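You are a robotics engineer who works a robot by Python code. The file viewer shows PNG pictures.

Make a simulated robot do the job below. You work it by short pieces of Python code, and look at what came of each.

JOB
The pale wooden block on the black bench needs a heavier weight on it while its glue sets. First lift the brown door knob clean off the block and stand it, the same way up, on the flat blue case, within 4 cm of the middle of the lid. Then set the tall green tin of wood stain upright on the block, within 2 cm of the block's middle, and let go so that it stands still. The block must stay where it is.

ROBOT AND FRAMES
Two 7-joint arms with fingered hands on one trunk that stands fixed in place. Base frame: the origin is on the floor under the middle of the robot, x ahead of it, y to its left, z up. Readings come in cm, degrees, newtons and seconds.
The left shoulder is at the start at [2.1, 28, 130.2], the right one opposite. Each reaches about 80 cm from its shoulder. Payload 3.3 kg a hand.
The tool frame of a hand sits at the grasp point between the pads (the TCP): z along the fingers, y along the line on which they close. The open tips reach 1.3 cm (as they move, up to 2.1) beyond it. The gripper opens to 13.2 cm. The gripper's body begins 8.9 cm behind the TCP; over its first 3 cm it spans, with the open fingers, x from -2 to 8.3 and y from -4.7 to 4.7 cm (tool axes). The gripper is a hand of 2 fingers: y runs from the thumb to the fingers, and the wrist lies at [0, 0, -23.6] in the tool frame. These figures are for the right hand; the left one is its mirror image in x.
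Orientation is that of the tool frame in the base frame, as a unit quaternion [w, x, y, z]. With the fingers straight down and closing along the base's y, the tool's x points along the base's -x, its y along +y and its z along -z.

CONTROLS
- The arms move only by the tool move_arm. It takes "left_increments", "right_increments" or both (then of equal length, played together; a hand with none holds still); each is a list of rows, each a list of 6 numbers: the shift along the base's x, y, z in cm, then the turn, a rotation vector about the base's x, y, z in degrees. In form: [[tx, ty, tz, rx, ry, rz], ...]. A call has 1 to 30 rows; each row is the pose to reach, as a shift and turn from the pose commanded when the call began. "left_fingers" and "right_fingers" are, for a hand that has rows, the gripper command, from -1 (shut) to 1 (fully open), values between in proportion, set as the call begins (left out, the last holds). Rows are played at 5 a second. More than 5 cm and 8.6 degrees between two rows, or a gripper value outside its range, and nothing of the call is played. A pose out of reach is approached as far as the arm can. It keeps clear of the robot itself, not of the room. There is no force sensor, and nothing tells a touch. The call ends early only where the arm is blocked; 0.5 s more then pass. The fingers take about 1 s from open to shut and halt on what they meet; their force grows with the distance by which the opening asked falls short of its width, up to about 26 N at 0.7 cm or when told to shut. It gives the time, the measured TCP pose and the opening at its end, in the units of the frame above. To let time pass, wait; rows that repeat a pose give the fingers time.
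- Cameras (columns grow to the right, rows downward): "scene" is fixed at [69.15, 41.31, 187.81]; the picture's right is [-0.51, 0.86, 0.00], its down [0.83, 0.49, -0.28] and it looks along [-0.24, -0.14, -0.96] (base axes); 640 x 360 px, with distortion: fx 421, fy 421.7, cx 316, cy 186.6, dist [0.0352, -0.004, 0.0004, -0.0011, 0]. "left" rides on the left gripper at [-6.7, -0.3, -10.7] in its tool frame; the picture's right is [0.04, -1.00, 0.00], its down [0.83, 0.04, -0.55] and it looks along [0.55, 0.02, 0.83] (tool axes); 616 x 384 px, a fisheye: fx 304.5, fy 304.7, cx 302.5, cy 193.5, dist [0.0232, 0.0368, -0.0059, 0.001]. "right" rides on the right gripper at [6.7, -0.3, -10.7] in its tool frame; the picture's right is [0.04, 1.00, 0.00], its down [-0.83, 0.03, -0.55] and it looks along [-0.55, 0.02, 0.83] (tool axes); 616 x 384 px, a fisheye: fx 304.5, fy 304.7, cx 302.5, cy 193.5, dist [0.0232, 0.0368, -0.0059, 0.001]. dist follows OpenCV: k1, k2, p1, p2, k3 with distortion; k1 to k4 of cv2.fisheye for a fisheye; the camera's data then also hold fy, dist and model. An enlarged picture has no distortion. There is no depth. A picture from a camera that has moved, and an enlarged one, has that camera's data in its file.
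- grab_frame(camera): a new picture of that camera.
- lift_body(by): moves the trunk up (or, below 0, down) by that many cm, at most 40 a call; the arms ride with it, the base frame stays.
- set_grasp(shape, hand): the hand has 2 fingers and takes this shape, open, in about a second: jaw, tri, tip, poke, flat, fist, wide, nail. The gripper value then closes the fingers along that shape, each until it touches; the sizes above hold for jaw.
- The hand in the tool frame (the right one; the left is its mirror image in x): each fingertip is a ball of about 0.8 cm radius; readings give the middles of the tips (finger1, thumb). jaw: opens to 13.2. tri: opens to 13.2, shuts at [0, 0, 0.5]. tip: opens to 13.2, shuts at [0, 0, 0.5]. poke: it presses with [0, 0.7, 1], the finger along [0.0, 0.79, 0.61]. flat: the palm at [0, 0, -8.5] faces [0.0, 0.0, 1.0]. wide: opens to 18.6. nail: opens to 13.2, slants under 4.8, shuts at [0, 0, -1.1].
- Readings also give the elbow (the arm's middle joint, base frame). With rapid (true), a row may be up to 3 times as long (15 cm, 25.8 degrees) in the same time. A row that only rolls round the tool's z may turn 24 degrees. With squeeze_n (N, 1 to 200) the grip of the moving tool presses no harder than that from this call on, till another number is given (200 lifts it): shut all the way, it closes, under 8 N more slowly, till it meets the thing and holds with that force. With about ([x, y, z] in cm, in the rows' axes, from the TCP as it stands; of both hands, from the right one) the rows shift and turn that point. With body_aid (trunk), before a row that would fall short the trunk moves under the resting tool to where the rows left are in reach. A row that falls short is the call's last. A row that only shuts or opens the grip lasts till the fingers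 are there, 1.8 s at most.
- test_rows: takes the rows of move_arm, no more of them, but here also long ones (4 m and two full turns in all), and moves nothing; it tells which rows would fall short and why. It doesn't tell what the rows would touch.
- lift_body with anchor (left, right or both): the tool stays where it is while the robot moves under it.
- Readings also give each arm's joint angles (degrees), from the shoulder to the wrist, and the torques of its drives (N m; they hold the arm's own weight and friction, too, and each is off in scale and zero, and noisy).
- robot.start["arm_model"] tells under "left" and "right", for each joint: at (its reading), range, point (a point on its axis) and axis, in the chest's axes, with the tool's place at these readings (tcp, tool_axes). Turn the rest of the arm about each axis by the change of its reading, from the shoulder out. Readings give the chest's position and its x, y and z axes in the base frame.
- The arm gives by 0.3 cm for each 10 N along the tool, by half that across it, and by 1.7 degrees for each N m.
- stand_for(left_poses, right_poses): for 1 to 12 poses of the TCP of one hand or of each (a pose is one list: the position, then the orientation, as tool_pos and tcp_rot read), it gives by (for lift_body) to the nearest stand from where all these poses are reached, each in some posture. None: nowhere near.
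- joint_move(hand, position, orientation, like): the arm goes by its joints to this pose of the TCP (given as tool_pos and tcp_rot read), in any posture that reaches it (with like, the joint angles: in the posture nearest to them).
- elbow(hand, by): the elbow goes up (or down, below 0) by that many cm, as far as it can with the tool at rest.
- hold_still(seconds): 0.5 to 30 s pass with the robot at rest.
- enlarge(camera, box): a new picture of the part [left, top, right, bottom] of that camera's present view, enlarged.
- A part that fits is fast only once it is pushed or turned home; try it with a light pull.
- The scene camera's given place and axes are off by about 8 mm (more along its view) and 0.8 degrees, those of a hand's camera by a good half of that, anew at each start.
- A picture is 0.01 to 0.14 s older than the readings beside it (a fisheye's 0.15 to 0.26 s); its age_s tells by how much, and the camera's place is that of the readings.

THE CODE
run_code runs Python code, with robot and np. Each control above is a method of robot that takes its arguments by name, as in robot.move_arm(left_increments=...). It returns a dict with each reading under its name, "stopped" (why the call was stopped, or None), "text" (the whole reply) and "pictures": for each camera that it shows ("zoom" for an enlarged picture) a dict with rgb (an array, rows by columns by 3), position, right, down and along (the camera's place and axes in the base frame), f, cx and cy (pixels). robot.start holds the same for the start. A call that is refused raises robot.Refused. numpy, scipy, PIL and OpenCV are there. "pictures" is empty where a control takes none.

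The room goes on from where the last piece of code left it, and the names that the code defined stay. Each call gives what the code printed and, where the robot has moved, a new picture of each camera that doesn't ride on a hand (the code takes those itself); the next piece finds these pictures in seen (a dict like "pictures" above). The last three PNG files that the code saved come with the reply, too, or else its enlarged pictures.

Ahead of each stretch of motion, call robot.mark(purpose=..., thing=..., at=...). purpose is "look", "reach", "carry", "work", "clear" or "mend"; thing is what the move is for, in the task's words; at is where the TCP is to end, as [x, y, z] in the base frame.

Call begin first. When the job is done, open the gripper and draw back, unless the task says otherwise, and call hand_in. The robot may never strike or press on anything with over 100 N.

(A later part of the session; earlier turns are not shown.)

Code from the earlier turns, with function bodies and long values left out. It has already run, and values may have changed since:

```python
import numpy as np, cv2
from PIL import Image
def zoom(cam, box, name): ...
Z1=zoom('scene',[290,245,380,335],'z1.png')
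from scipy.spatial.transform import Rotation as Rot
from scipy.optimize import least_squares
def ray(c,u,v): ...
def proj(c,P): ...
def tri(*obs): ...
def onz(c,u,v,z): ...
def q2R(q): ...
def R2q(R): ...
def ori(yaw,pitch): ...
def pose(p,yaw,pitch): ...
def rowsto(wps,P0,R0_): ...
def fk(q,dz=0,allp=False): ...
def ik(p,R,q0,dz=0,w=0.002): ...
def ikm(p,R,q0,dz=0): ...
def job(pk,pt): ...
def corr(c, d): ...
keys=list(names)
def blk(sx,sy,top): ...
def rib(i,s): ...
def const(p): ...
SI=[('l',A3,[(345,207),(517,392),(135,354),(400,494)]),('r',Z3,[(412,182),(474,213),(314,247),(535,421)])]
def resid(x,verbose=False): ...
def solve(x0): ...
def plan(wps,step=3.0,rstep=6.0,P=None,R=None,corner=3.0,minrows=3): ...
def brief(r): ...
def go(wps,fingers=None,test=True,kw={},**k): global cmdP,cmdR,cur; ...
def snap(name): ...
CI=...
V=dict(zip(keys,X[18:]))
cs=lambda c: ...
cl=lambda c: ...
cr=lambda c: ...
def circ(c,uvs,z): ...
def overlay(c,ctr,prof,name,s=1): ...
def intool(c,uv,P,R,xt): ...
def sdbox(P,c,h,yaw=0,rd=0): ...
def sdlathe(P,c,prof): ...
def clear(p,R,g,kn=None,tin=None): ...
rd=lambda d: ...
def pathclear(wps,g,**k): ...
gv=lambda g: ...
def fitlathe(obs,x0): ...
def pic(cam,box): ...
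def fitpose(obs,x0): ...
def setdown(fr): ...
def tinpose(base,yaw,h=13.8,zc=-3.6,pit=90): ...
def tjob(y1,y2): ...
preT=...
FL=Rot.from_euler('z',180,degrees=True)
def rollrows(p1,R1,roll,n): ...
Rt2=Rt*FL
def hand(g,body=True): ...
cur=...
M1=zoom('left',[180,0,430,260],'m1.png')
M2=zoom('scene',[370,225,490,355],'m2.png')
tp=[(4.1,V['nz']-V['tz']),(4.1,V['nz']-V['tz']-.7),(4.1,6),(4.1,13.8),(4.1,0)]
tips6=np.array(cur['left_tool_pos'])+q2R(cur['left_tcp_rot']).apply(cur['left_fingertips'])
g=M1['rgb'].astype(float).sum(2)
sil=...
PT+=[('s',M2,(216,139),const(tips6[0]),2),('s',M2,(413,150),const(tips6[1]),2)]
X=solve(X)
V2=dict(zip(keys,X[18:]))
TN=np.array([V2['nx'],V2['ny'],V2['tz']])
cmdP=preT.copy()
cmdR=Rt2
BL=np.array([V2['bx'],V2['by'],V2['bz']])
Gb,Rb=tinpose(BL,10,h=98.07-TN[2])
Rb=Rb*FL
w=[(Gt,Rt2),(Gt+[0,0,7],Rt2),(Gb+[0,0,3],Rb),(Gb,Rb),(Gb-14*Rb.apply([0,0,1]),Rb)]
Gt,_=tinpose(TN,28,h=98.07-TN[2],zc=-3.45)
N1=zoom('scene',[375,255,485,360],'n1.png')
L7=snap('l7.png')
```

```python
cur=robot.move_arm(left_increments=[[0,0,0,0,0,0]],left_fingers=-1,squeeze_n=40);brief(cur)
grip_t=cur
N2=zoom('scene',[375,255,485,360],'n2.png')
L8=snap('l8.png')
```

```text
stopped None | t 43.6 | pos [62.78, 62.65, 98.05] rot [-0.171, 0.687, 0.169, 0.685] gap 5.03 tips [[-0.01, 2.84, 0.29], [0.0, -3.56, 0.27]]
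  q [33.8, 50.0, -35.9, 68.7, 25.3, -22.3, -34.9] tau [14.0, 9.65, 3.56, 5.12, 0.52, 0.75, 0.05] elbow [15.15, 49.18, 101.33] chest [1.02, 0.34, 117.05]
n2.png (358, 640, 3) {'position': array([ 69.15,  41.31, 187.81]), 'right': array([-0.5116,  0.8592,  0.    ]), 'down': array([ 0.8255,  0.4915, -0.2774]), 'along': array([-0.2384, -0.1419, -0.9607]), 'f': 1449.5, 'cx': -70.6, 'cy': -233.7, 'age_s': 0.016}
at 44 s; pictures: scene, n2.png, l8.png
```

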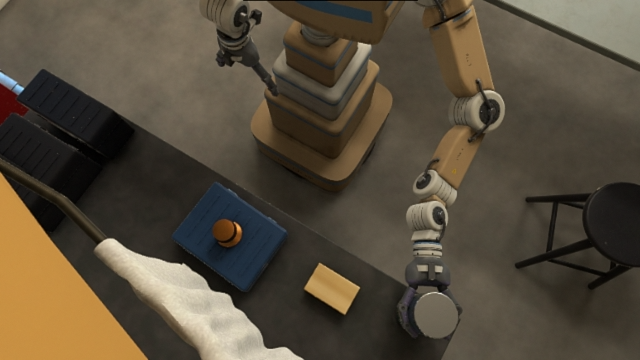

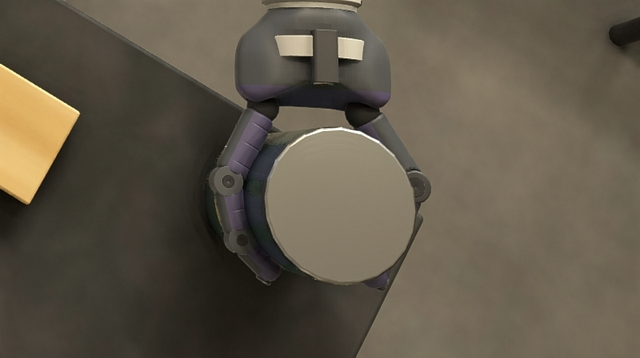

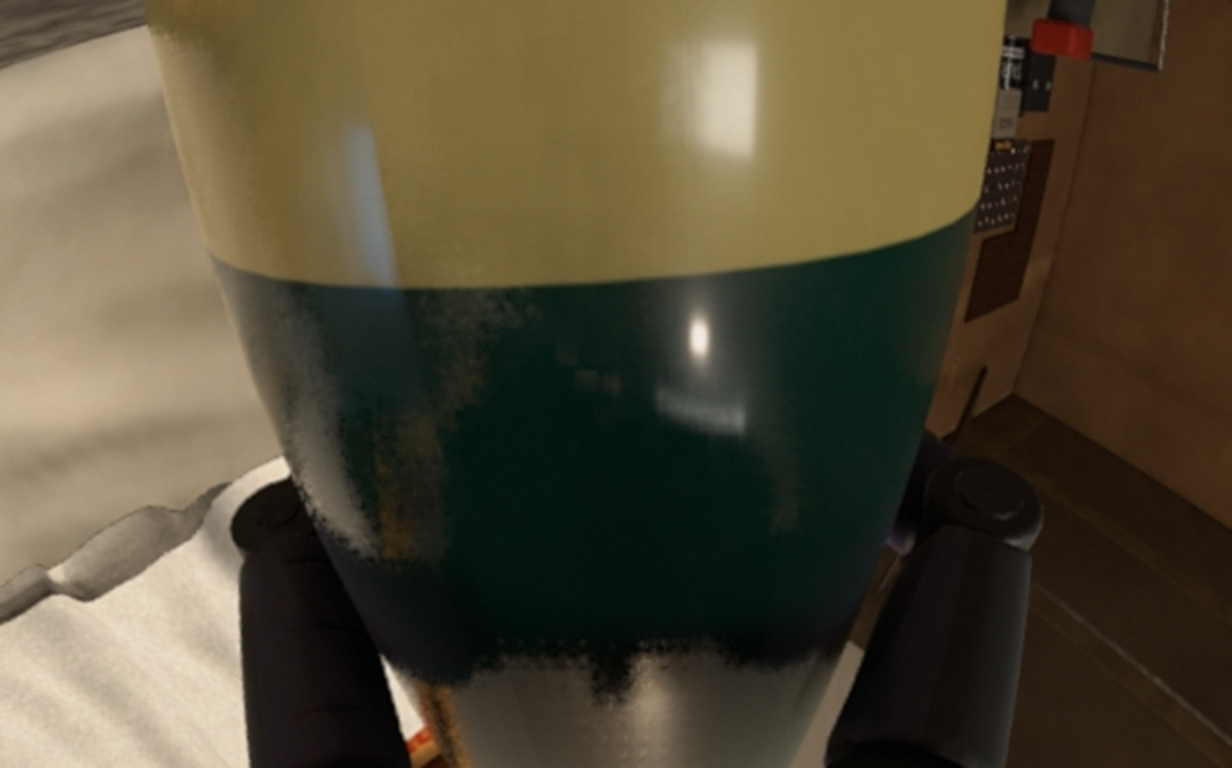

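```python
up=Gt+[0.3,-0.3,2.5]
robot.mark(purpose='carry',thing='tall green tin of wood stain',at=[float(a) for a in up])
go([(up,Rt2)],step=1.2)
L9=snap('l9.png')
N3=zoom('scene',[375,255,485,360],'n3.png')
def band(c):
    a=c['rgb'].astype(float)[:,:,0];o=[]
    for u in (150,220,290,420,460):
        col=a[80:200,u-3:u+4].mean(1);d=np.convolve(col,[1,0,-1],'same');d[:2]=0;d[-2:]=0;k=np.argmin(d);w=-d[k-2:k+3];o.append(round(80+float((np.arange(k-2,k+3)*w).sum()/w.sum()),1))
    return o
print(band(L7),band(L8),band(L9))
N4=zoom('right',[480,200,616,384],'n4.png')
```

```text
6 rows
stopped None | t 45.2 | pos [63.03, 62.26, 100.61] rot [-0.172, 0.685, 0.17, 0.687] gap 5.0 tips [[0.02, 2.75, 0.34], [-0.02, -3.37, 0.32]]
  q [34.9, 51.7, -34.9, 72.9, 23.5, -26.0, -35.6] tau [21.07, 13.67, 6.94, 6.94, 2.19, 1.5, 0.02] elbow [15.38, 49.78, 102.21] chest [1.21, 0.35, 117.09]
n3.png (358, 640, 3) {'position': array([ 69.15,  41.31, 187.81]), 'right': array([-0.5116,  0.8592,  0.    ]), 'down': array([ 0.8255,  0.4915, -0.2774]), 'along': array([-0.2384, -0.1419, -0.9607]), 'f': 1449.5, 'cx': -70.6, 'cy': -233.7, 'age_s': 0.045}
[136.1, 140.2, 138.7, 125.9, 116.8] [140.2, 143.4, 141.2, 127.2, 117.8] [103.8, 99.7, 95.1, 87.8, 83.9]
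n4.png (616, 616, 3) {'position': array([ 28.08,   0.53, 112.1 ]), 'right': array([-0.0412,  0.9992, -0.0033]), 'down': array([0.8346, 0.0362, 0.5495]), 'along': array([ 0.5492,  0.0199, -0.8354]), 'f': 556.6, 'cx': -362.0, 'cy': 4.3, 'age_s': 0.184}
at 45 s; pictures: scene, l9.png, n3.png, n4.png
```

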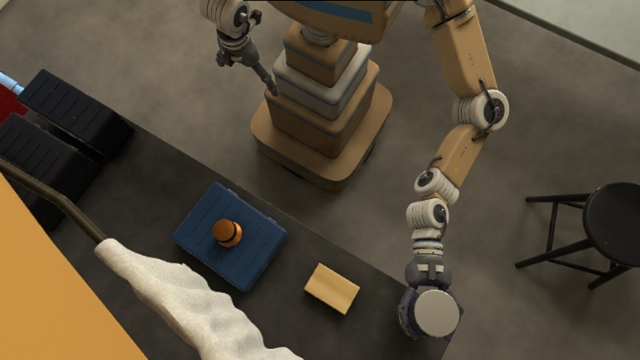

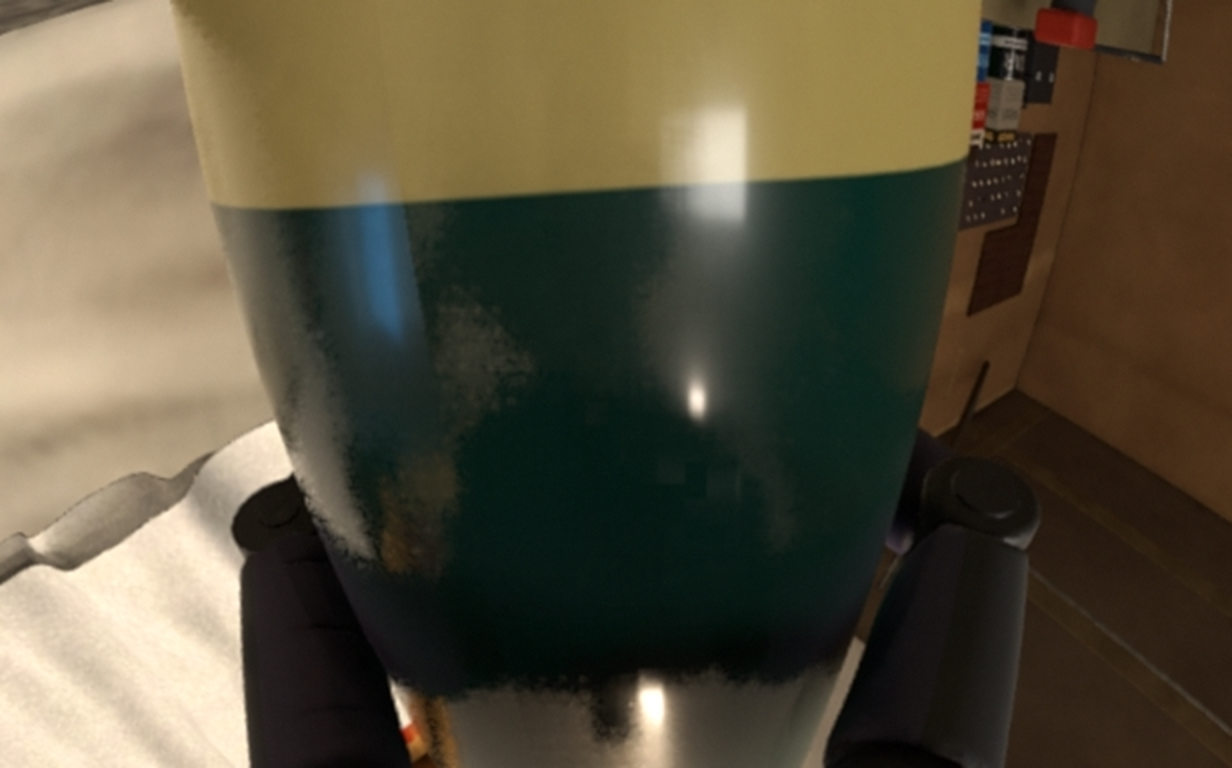

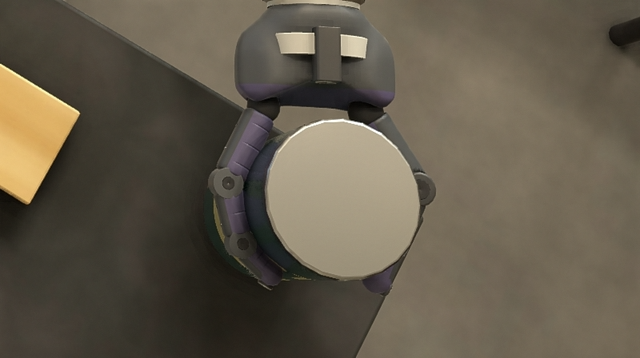

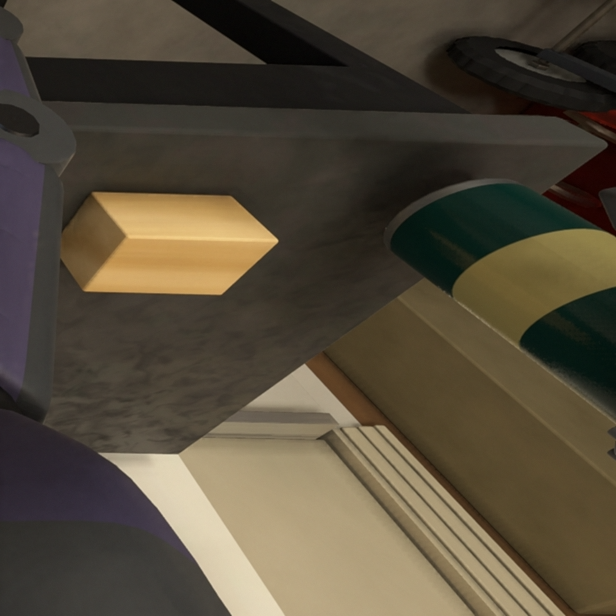

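```python
r=robot.grab_frame(camera='left');print(r.get('clock'),r['text']);L10=r['pictures']['left']
def band(c,lo=8):
    a=c['rgb'].astype(float)[:,:,0];o=[]
    for u in (150,220,290,420,460):
        col=a[lo:200,u-3:u+4].mean(1);d=np.convolve(col,[1,0,-1],'same');d[:3]=0;d[-3:]=0;k=np.argmin(d);w=-d[k-2:k+3];o.append(round(lo+float((np.arange(k-2,k+3)*w).sum()/w.sum()),1))
    return o
print(band(L8),band(L9),band(L10))
Image.fromarray(L10['rgb']).resize((1232,768),Image.LANCZOS).save('l10.png')
N5=zoom('scene',[375,255,485,360],'n5.png')
```

```text
None taken
[140.2, 143.4, 141.2, 127.2, 117.8] [103.8, 99.7, 95.1, 87.8, 83.9] [103.8, 99.4, 95.1, 87.8, 83.9]
n5.png (358, 640, 3) {'position': array([ 69.15,  41.31, 187.81]), 'right': array([-0.5116,  0.8592,  0.    ]), 'down': array([ 0.8255,  0.4915, -0.2774]), 'along': array([-0.2384, -0.1419, -0.9607]), 'f': 1449.5, 'cx': -70.6, 'cy': -233.7, 'age_s': 0.045}
at 45 s; pictures: l10.png, n5.png
```

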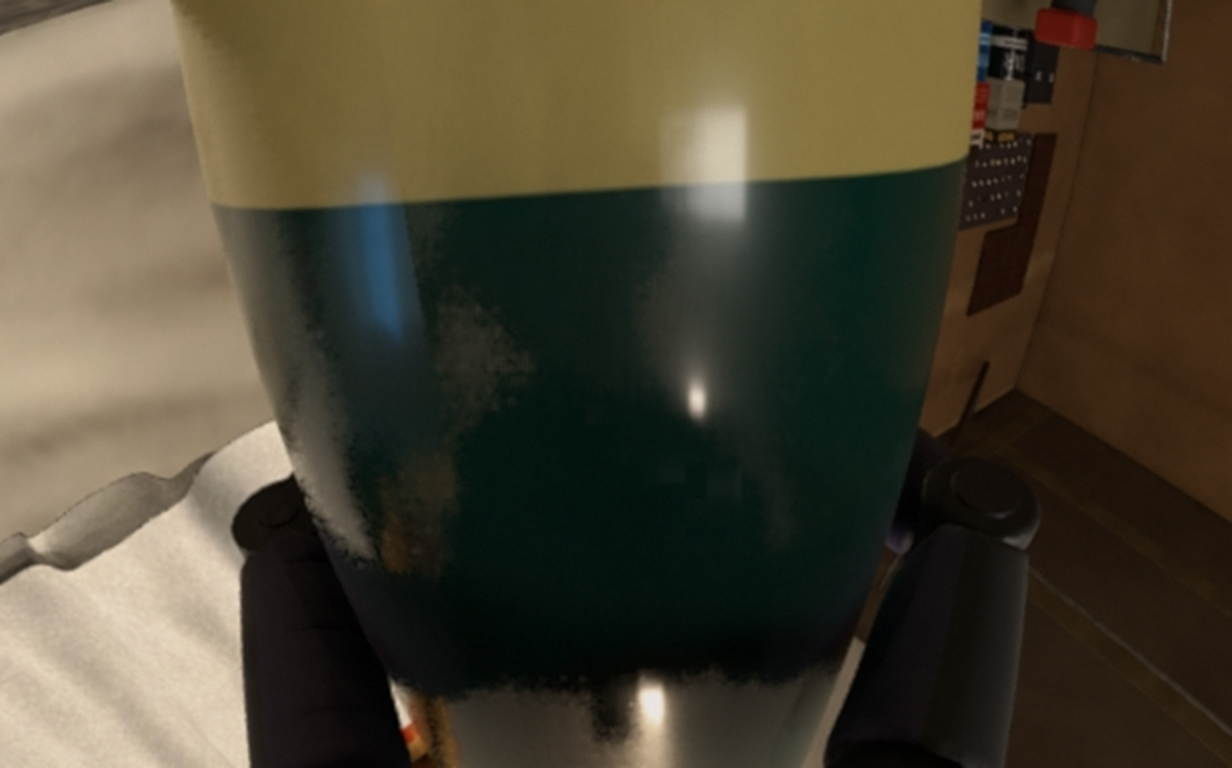

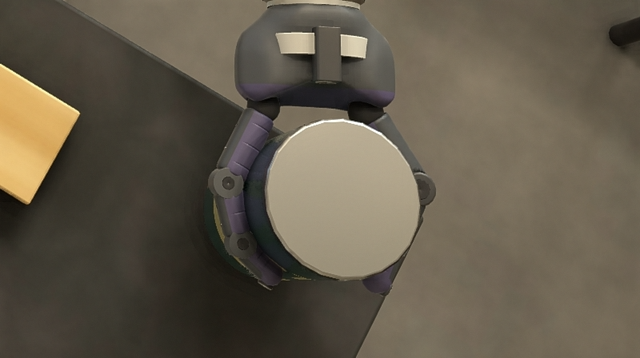

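```python
HT=V2['nz']-V2['tz'];RT=4.15
def cylhit(c,uv,b,n,rad):
    o,d=ray(c,*uv);o=o-b;op=o-(o@n)*n;dp=d-(d@n)*n
    A=dp@dp;B=op@dp;Cc=op@op-rad**2;t=(-B-np.sqrt(max(B*B-A*Cc,0)))/A;return (o+t*d)@n
UB=(150,220,290,420,460)
zb=[cylhit(cl(L7),(u,v),TN,np.array([0,0,1.]),RT) for u,v in zip(UB,band(L7))];print(np.round(zb,2));ZB=np.mean(zb)
def silh(c,rows_=(20,50,130,160)):
    g=c['rgb'].astype(float);o=[]
    for v in rows_:
        s=g[v-1:v+2].mean(0);d=np.linalg.norm(s[2:]-s[:-2],axis=1)
        o+=[(61+int(np.argmax(d[60:150])),v)]
    return o
def fittin(circs,sils,bands,x0):
    def f(x):
        n=Rot.from_rotvec([x[3],x[4],0],degrees=True).apply([0,0,1]);r=[]
        for c,uvs,rad,z,w in circs:
            ctr=x[:3]+n*z
            for uv in uvs:
                o,d=ray(c,*uv);p=o+d*((ctr-o)@n)/(d@n);r.append(w*(np.linalg.norm(p-ctr)-rad))
        for c,uvs,w in sils:
            for uv in uvs:
                o,d=ray(c,*uv);m=np.cross(d,n);m/=np.linalg.norm(m);r.append(w*(abs(m@(x[:3]-o))-RT))
        for c in bands:
            for u,v in zip(UB,band(c)): r.append(cylhit(cl(c),(u,v),x[:3],n,RT)-ZB)
        return r
    s=least_squares(f,x0);print(s.x.round(2),np.round(s.fun,2));return s.x
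fittin([(cs(N1),[(268,208),(416,208),(342,131),(342,284)],4.07,HT,1)],[(cl(L7),[(84,10),(113,125),(135,190),(503,5),(488,105),(470,185)],1)],[L7],np.r_[TN,0,0])
xt=fittin([(cs(N5),[(268,198),(420,198),(343,121),(343,277)],4.07,HT,1)],[(cl(L10),[(88,10),(106,102),(135,200),(490,5),(483,80),(463,190)],1)],[L10],np.r_[TN+[0,0,2],0,0])
print(cur['left_tool_pos'])
```

```text
[8.15 8.16 8.17 8.19 8.21]
[59.55 61.19 84.25  0.72  0.62] [ 0.01 -0.01 -0.   -0.    0.   -0.01 -0.02 -0.01  0.    0.03  0.04  0.01
  0.   -0.02 -0.03]
[60.62 61.25 86.7   2.75 -2.98] [ 0.01 -0.02 -0.02 -0.02  0.01 -0.   -0.04 -0.01  0.01  0.02  0.04  0.02
  0.01 -0.02 -0.03]
[63.03, 62.26, 100.61]
at 45 s; pictures: none, as the robot has not moved
```

```python
tin_t=cmdR.inv().apply(xt[:3]-np.array(cur['left_tool_pos']))
lev=Rot.from_rotvec([-(xt[3]-.35),-(xt[4]-.3),0],degrees=True)
def tinat(base,dyaw,lv):
    R=Rot.from_euler('z',dyaw,degrees=True)*lv*cmdR
    return np.array(base)-R.apply(tin_t),R
w=[tinat([60.6,60.6,BL[2]+4],0,lev),tinat(BL+[0,0,4],-17,lev),tinat(BL+[0,0,1.5],-17,lev)]
endP=tinat(BL,-17,lev)[0];print(w[-1][0],endP)
robot.mark(purpose='carry',thing='tall green tin of wood stain',at=[float(a) for a in endP])
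go(w,step=2.0,corner=2.5)
L11=snap('l11.png')
P1=zoom('scene',[285,240,385,340],'p1.png')
P2=zoom('right',[480,215,616,384],'p2.png')
print(band(L11))
```

```text
[ 68.67250553  42.05192059 103.4316138 ] [ 68.67250553  42.05192059 101.9316138 ]
17 rows
stopped None | t 49.0 | pos [68.7, 42.01, 103.41] rot [-0.061, 0.73, 0.074, 0.677] gap 4.63 tips [[-0.06, 2.29, 0.15], [-0.08, -3.15, 0.27]]
  q [44.1, 41.1, -39.5, 85.6, 13.1, -37.1, -41.2] tau [23.71, 7.11, 6.84, 8.4, 1.82, 1.7, 0.01] elbow [19.64, 45.76, 101.54] chest [1.23, 0.3, 117.12]
p1.png (358, 640, 3) {'position': array([ 69.15,  41.31, 187.81]), 'right': array([-0.5116,  0.8592,  0.    ]), 'down': array([ 0.8255,  0.4915, -0.2774]), 'along': array([-0.2384, -0.1419, -0.9607]), 'f': 1521.9, 'cx': 251.3, 'cy': -192.6, 'age_s': 0.038}
p2.png (616, 616, 3) {'position': array([ 28.08,   0.51, 112.09]), 'right': array([-0.0412,  0.9992, -0.0032]), 'down': array([0.8347, 0.0362, 0.5495]), 'along': array([ 0.5492,  0.02  , -0.8354]), 'f': 557.1, 'cx': -362.8, 'cy': -11.3, 'age_s': 0.177}
[60.0, 48.9, 43.1, 45.8, 50.0]
at 49 s; pictures: scene, l11.png, p1.png, p2.png
```

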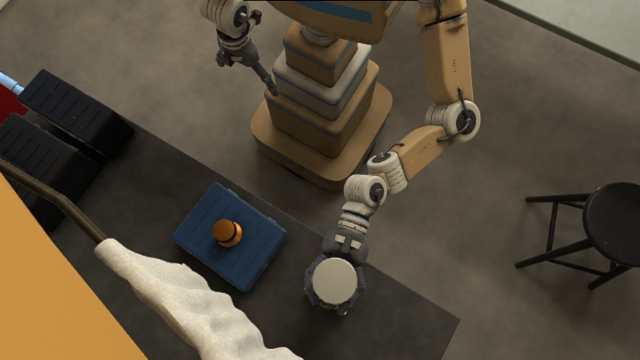

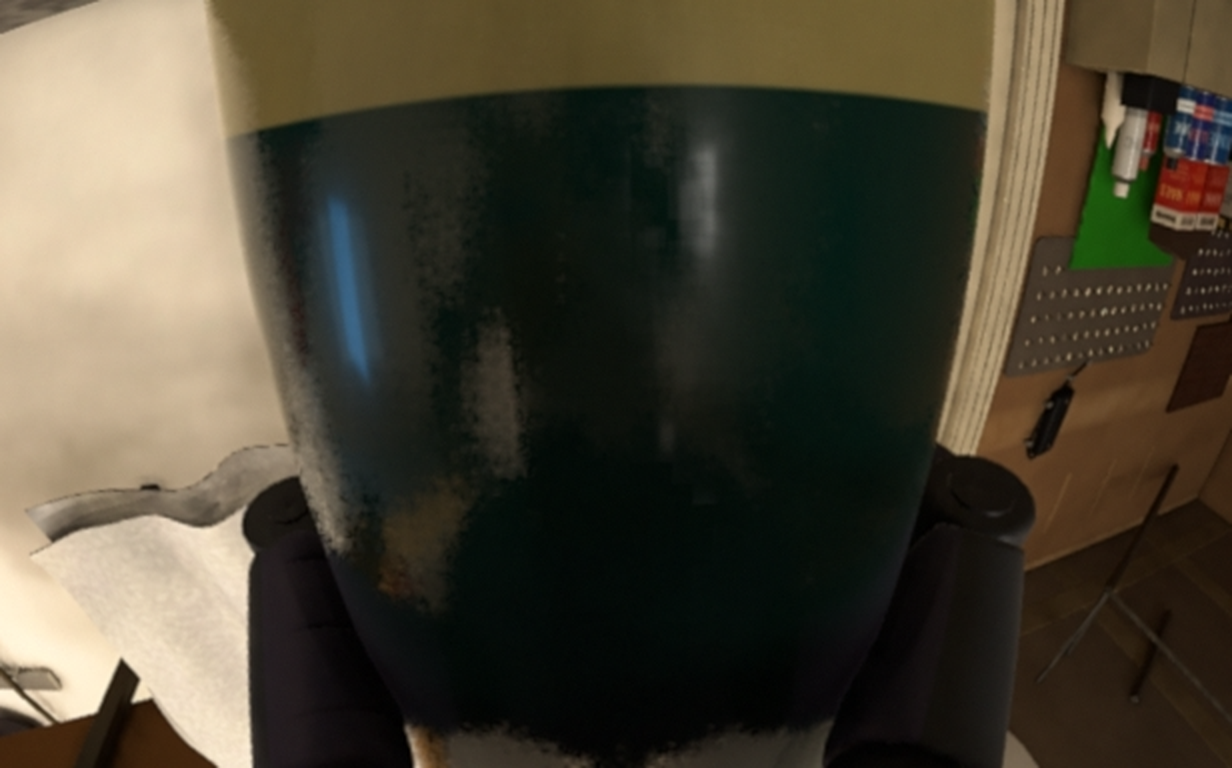

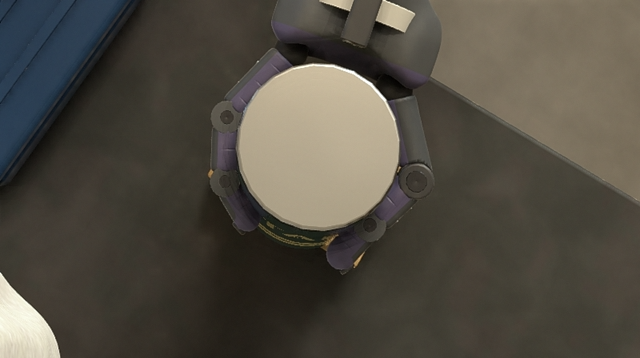

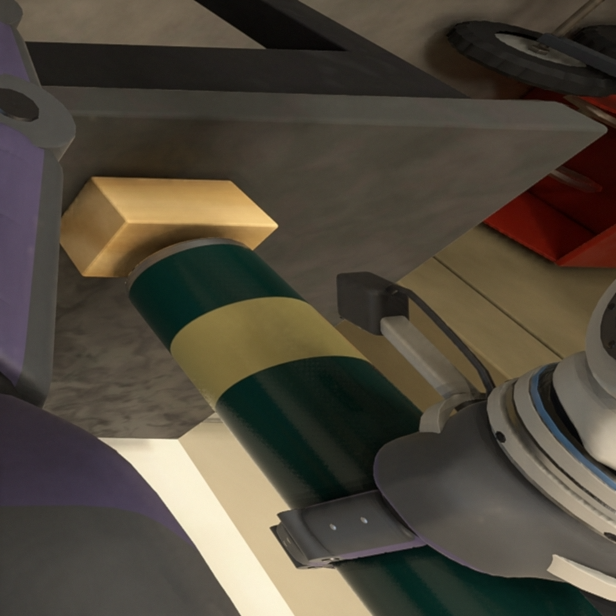

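```python
xt=fittin([(cs(P1),[(237,147),(399,147),(318,65),(318,229)],4.07,HT,1)],[(cl(L11),[(103,10),(114,68),(140,200),(497,5),(492,55),(472,195)],1)],[L11],np.r_[BL+[0,0,1.5],0,0])
nt=Rot.from_rotvec([xt[3],xt[4],0],degrees=True)
t=np.linspace(0,2*np.pi,60)
im=np.ascontiguousarray(cv2.resize(P2['rgb'],None,fx=2,fy=2,interpolation=cv2.INTER_CUBIC))
for z in (0,ZB):
    ring=xt[:3]+nt.apply(np.stack([RT*np.cos(t),RT*np.sin(t),0*t+z],1))
    if z==0: print('lowest',ring[:,2].min())
    for u in proj(cr(P2),ring)*2: cv2.circle(im,(int(u[0]),int(u[1])),2,(0,255,255),-1)
for k in [(a,b,c) for a in (-1,1) for b in (-1,1) for c in (0,1)]:
    u=proj(cr(P2),blk(*k)(V2))[0]*2;cv2.circle(im,(int(u[0]),int(u[1])),3,(255,0,0),-1)
Image.fromarray(im[200:950,50:900]).save('o5.png')
```

```text
[65.58 41.71 89.46  1.59 -3.09] [ 0.05  0.03  0.02  0.01  0.05 -0.03 -0.03  0.01 -0.02  0.03  0.03  0.01
  0.   -0.02 -0.03]
lowest 89.21066090906287
at 49 s; pictures: o5.png
```

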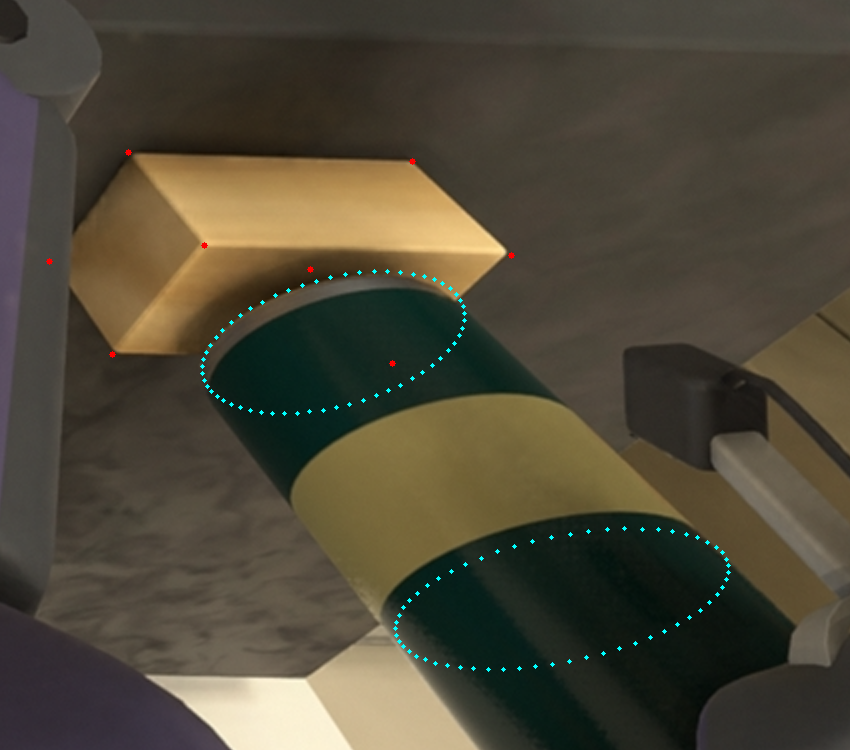

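```python
tin_t=cmdR.inv().apply(xt[:3]+[.06,-.09,0]-np.array(cur['left_tool_pos']))
lev=Rot.from_rotvec([-1.3,3.5,0],degrees=True)
w=[tinat(BL+[0,0,0.6],0,lev),tinat(BL+[0,0,-0.15],0,lev)]
print(w[-1][0])
robot.mark(purpose='carry',thing='tall green tin of wood stain',at=[float(a) for a in w[-1][0]])
go(w,step=.5,rstep=2,corner=.3)
L12=snap('l12.png')
P3=zoom('scene',[285,240,385,340],'p3.png')
P4=zoom('right',[480,235,590,345],'p4.png')
print(band(L12))
```

```text
[ 69.05874136  42.16942602 101.80845056]
7 rows
stopped None | t 50.5 | pos [69.17, 42.12, 101.89] rot [-0.056, 0.75, 0.08, 0.654] gap 4.63 tips [[-0.06, 2.29, 0.15], [-0.08, -3.15, 0.27]]
  q [44.7, 40.4, -38.2, 83.8, 8.2, -38.3, -38.7] tau [21.71, 6.31, 5.88, 6.74, 1.43, 0.94, 0.05] elbow [20.26, 45.55, 101.42] chest [1.19, 0.26, 117.13]
p3.png (358, 640, 3) {'position': array([ 69.15,  41.31, 187.81]), 'right': array([-0.5116,  0.8592,  0.    ]), 'down': array([ 0.8255,  0.4915, -0.2774]), 'along': array([-0.2384, -0.1419, -0.9607]), 'f': 1521.9, 'cx': 251.3, 'cy': -192.6, 'age_s': 0.033}
p4.png (616, 616, 3) {'position': array([ 28.05,   0.48, 112.1 ]), 'right': array([-0.041 ,  0.9992, -0.0028]), 'down': array([0.8345, 0.0358, 0.5498]), 'along': array([ 0.5495,  0.0201, -0.8352]), 'f': 816.8, 'cx': -534.0, 'cy': -57.5, 'age_s': 0.172}
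[59.3, 48.1, 42.2, 44.9, 49.2]
at 51 s; pictures: scene, l12.png, p3.png, p4.png
```

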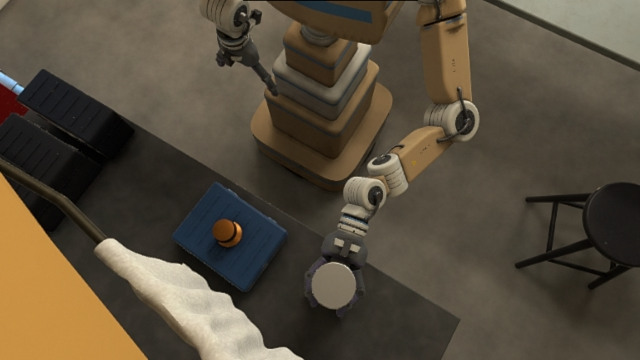

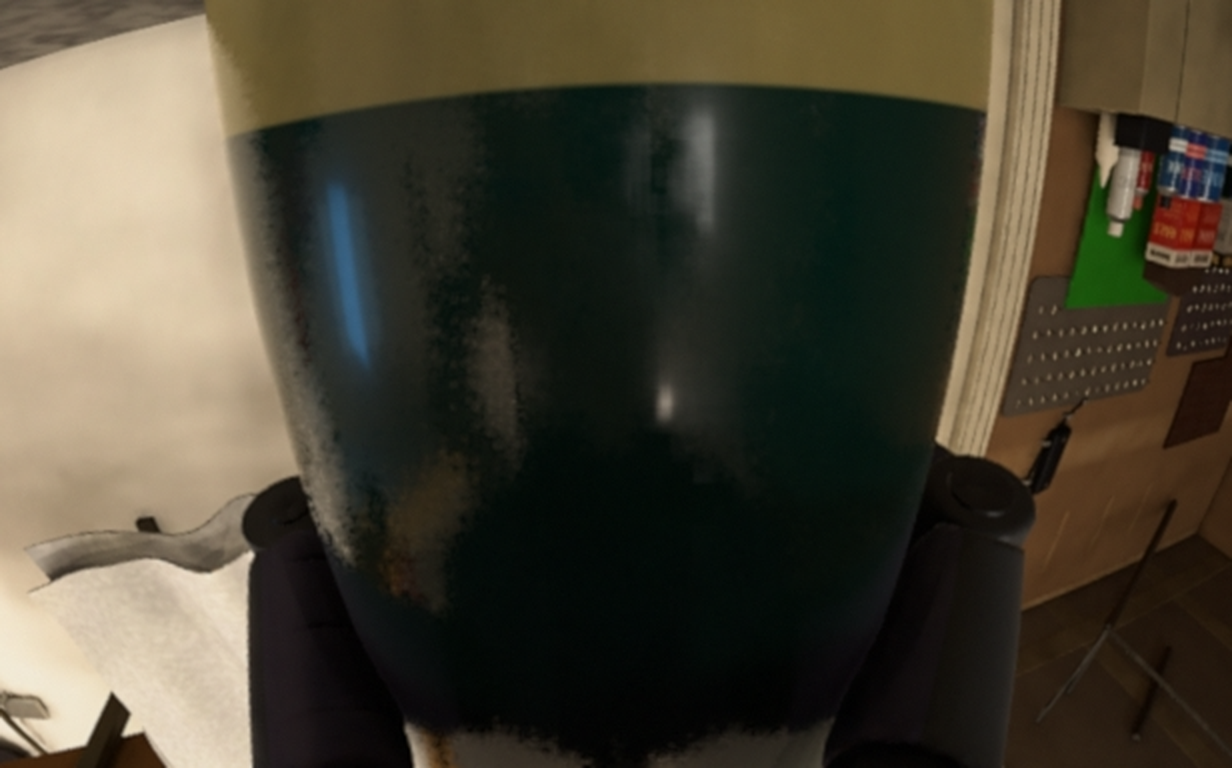

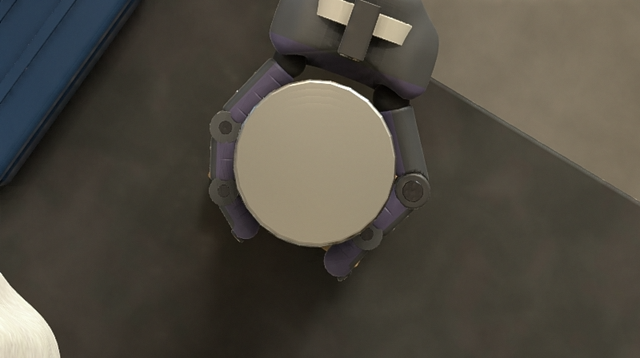

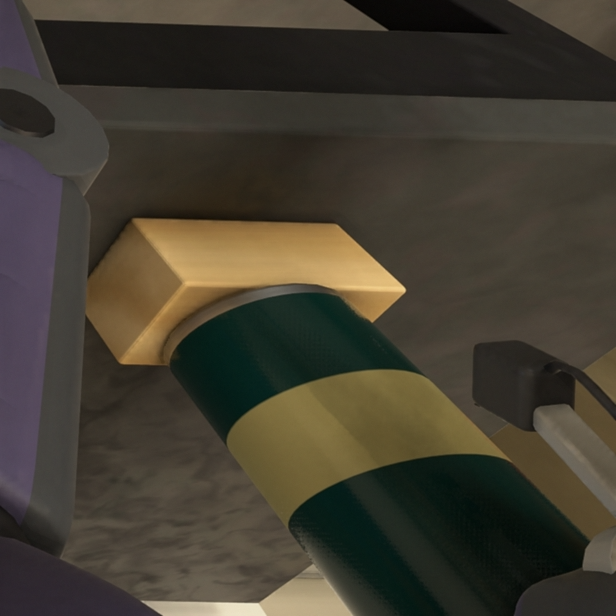

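```python
xt=fittin([(cs(P3),[(235,163),(396,163),(315,82),(315,245)],4.07,HT,1)],[(cl(L12),[(103,10),(114,68),(140,200),(497,5),(492,55),(472,195)],1)],[L12],np.r_[BL,0,0])
zt=cmdR.apply([0,0,1]);fw=np.r_[zt[:2],0]/np.linalg.norm(zt[:2])
out=cmdP-19*fw+[0,0,2]
w=[(cmdP-10*fw+[0,0,.3],cmdR),(out,cmdR)]
rows=[[0,0,0,0,0,0]]+plan(w,step=2.8)
t=robot.test_rows(left_increments=rows)['text'].split('\n')[0];pc=pathclear(w,13.2,tin=xt[:3]);print(t,pc)
if 'every row' in t and np.hypot(*(xt[:2]-BL[:2]))<.7 and np.hypot(xt[3],xt[4])<2.5 and abs(xt[2]-BL[2])<.35:
    robot.mark(purpose='clear',thing='tall green tin of wood stain',at=[float(a) for a in out])
    cur=robot.move_arm(left_increments=rows,left_fingers=1);brief(cur);cmdP=out
    Q1=zoom('scene',[285,240,385,340],'q1.png')
    Q2=zoom('right',[470,215,616,384],'q2.png')
    Q3=zoom('scene',[165,175,295,300],'q3.png')
```

```text
[6.517e+01 4.147e+01 8.835e+01 3.000e-02 1.400e-01] [ 0.06  0.05  0.01 -0.    0.04 -0.03 -0.02  0.01 -0.02  0.01  0.02  0.01
  0.   -0.01 -0.02]
every row is in reach {'case': 13.11, 'block': 7.55, 'bench': 10.46, 'knob': 16.82, 'tin': 0.27}
stopped None | t 54.5 | pos [50.46, 38.82, 103.77] rot [-0.055, 0.751, 0.08, 0.654] gap 13.17 tips [[0.01, 7.42, 0.46], [0.02, -7.38, 0.49]]
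  q [18.7, 55.8, -39.9, 134.0, 49.9, -59.1, -66.1] tau [8.51, 8.01, 3.67, 4.27, 0.33, 0.75, 0.02] elbow [10.0, 51.11, 100.28] chest [1.21, 0.22, 117.0]
q1.png (358, 640, 3) {'position': array([ 69.15,  41.31, 187.81]), 'right': array([-0.5116,  0.8592,  0.    ]), 'down': array([ 0.8255,  0.4915, -0.2774]), 'along': array([-0.2384, -0.1419, -0.9607]), 'f': 1521.9, 'cx': 251.3, 'cy': -192.6, 'age_s': 0.022}
q2.png (616, 616, 3) {'position': array([ 28.04,   0.49, 112.08]), 'right': array([-0.0411,  0.9992, -0.0032]), 'down': array([0.8347, 0.036 , 0.5494]), 'along': array([ 0.5491,  0.0199, -0.8355]), 'f': 535.7, 'cx': -325.2, 'cy': 1.2, 'age_s': 0.161}
q3.png (358, 640, 3) {'position': array([ 69.15,  41.31, 187.81]), 'right': array([-0.5116,  0.8592,  0.    ]), 'down': array([ 0.8255,  0.4915, -0.2774]), 'along': array([-0.2384, -0.1419, -0.9607]), 'f': 1212.9, 'cx': 566.3, 'cy': 33.2, 'age_s': 0.022}
at 55 s; pictures: scene, q1.png, q2.png, q3.png
```

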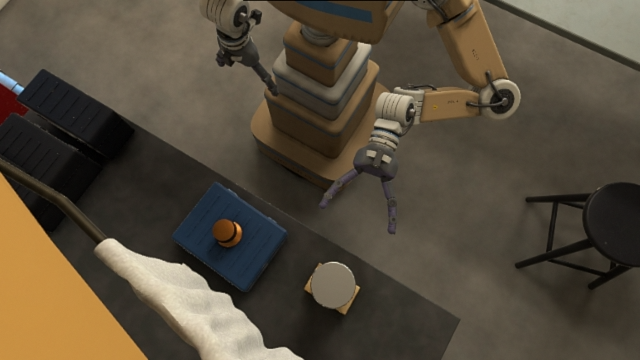

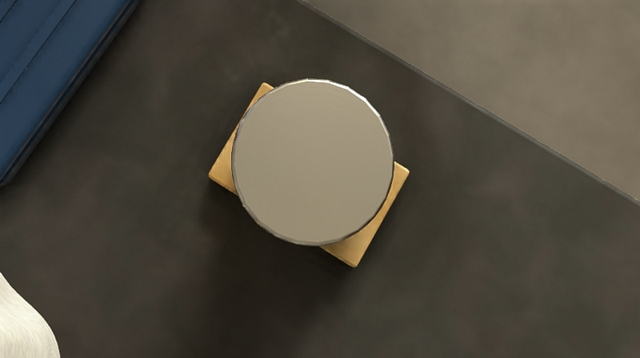

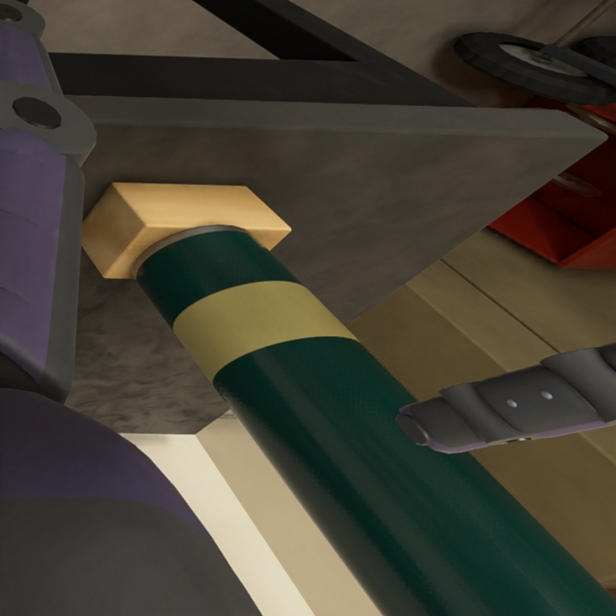

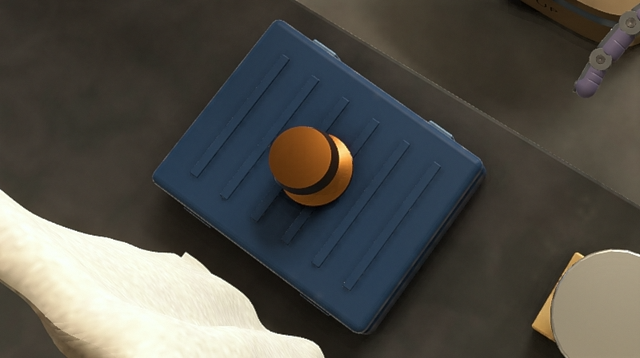

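```python
bc=np.array([onz(cs(Q1),*p,BL[2]) for p in [(264,81),(410,171),(355,268),(208,175)]]);print('block',bc.mean(0),'was',np.mean([onz(cs(Z1),*p,BL[2]) for p in [(257,71),(420,171),(359,277),(196,175)]],0))
print('tin top',circ(cs(Q1),[(232,162),(395,162),(314,80),(314,244)],BL[2]+HT))
print('lid',np.mean([onz(cs(Q3),*p,90.1) for p in [(279,19),(486,166),(362,335),(152,179)]],0))
print('knob',circ(cs(Q3),[(268,157),(331,157),(300,126),(300,189)],V2['cz']+6.28))
```

```text
block [65.0825 41.48   88.24  ] was [65.105  41.4875 88.24  ]
tin top (array([65.2 , 41.32,  4.14]), np.float64(0.04))
lid [67.03   14.6775 90.1   ]
knob (array([66.98, 14.56,  2.44]), np.float64(0.01))
at 55 s; pictures: none, as the robot has not moved
```

Request:
hand_in()

```text
Handed in.
```

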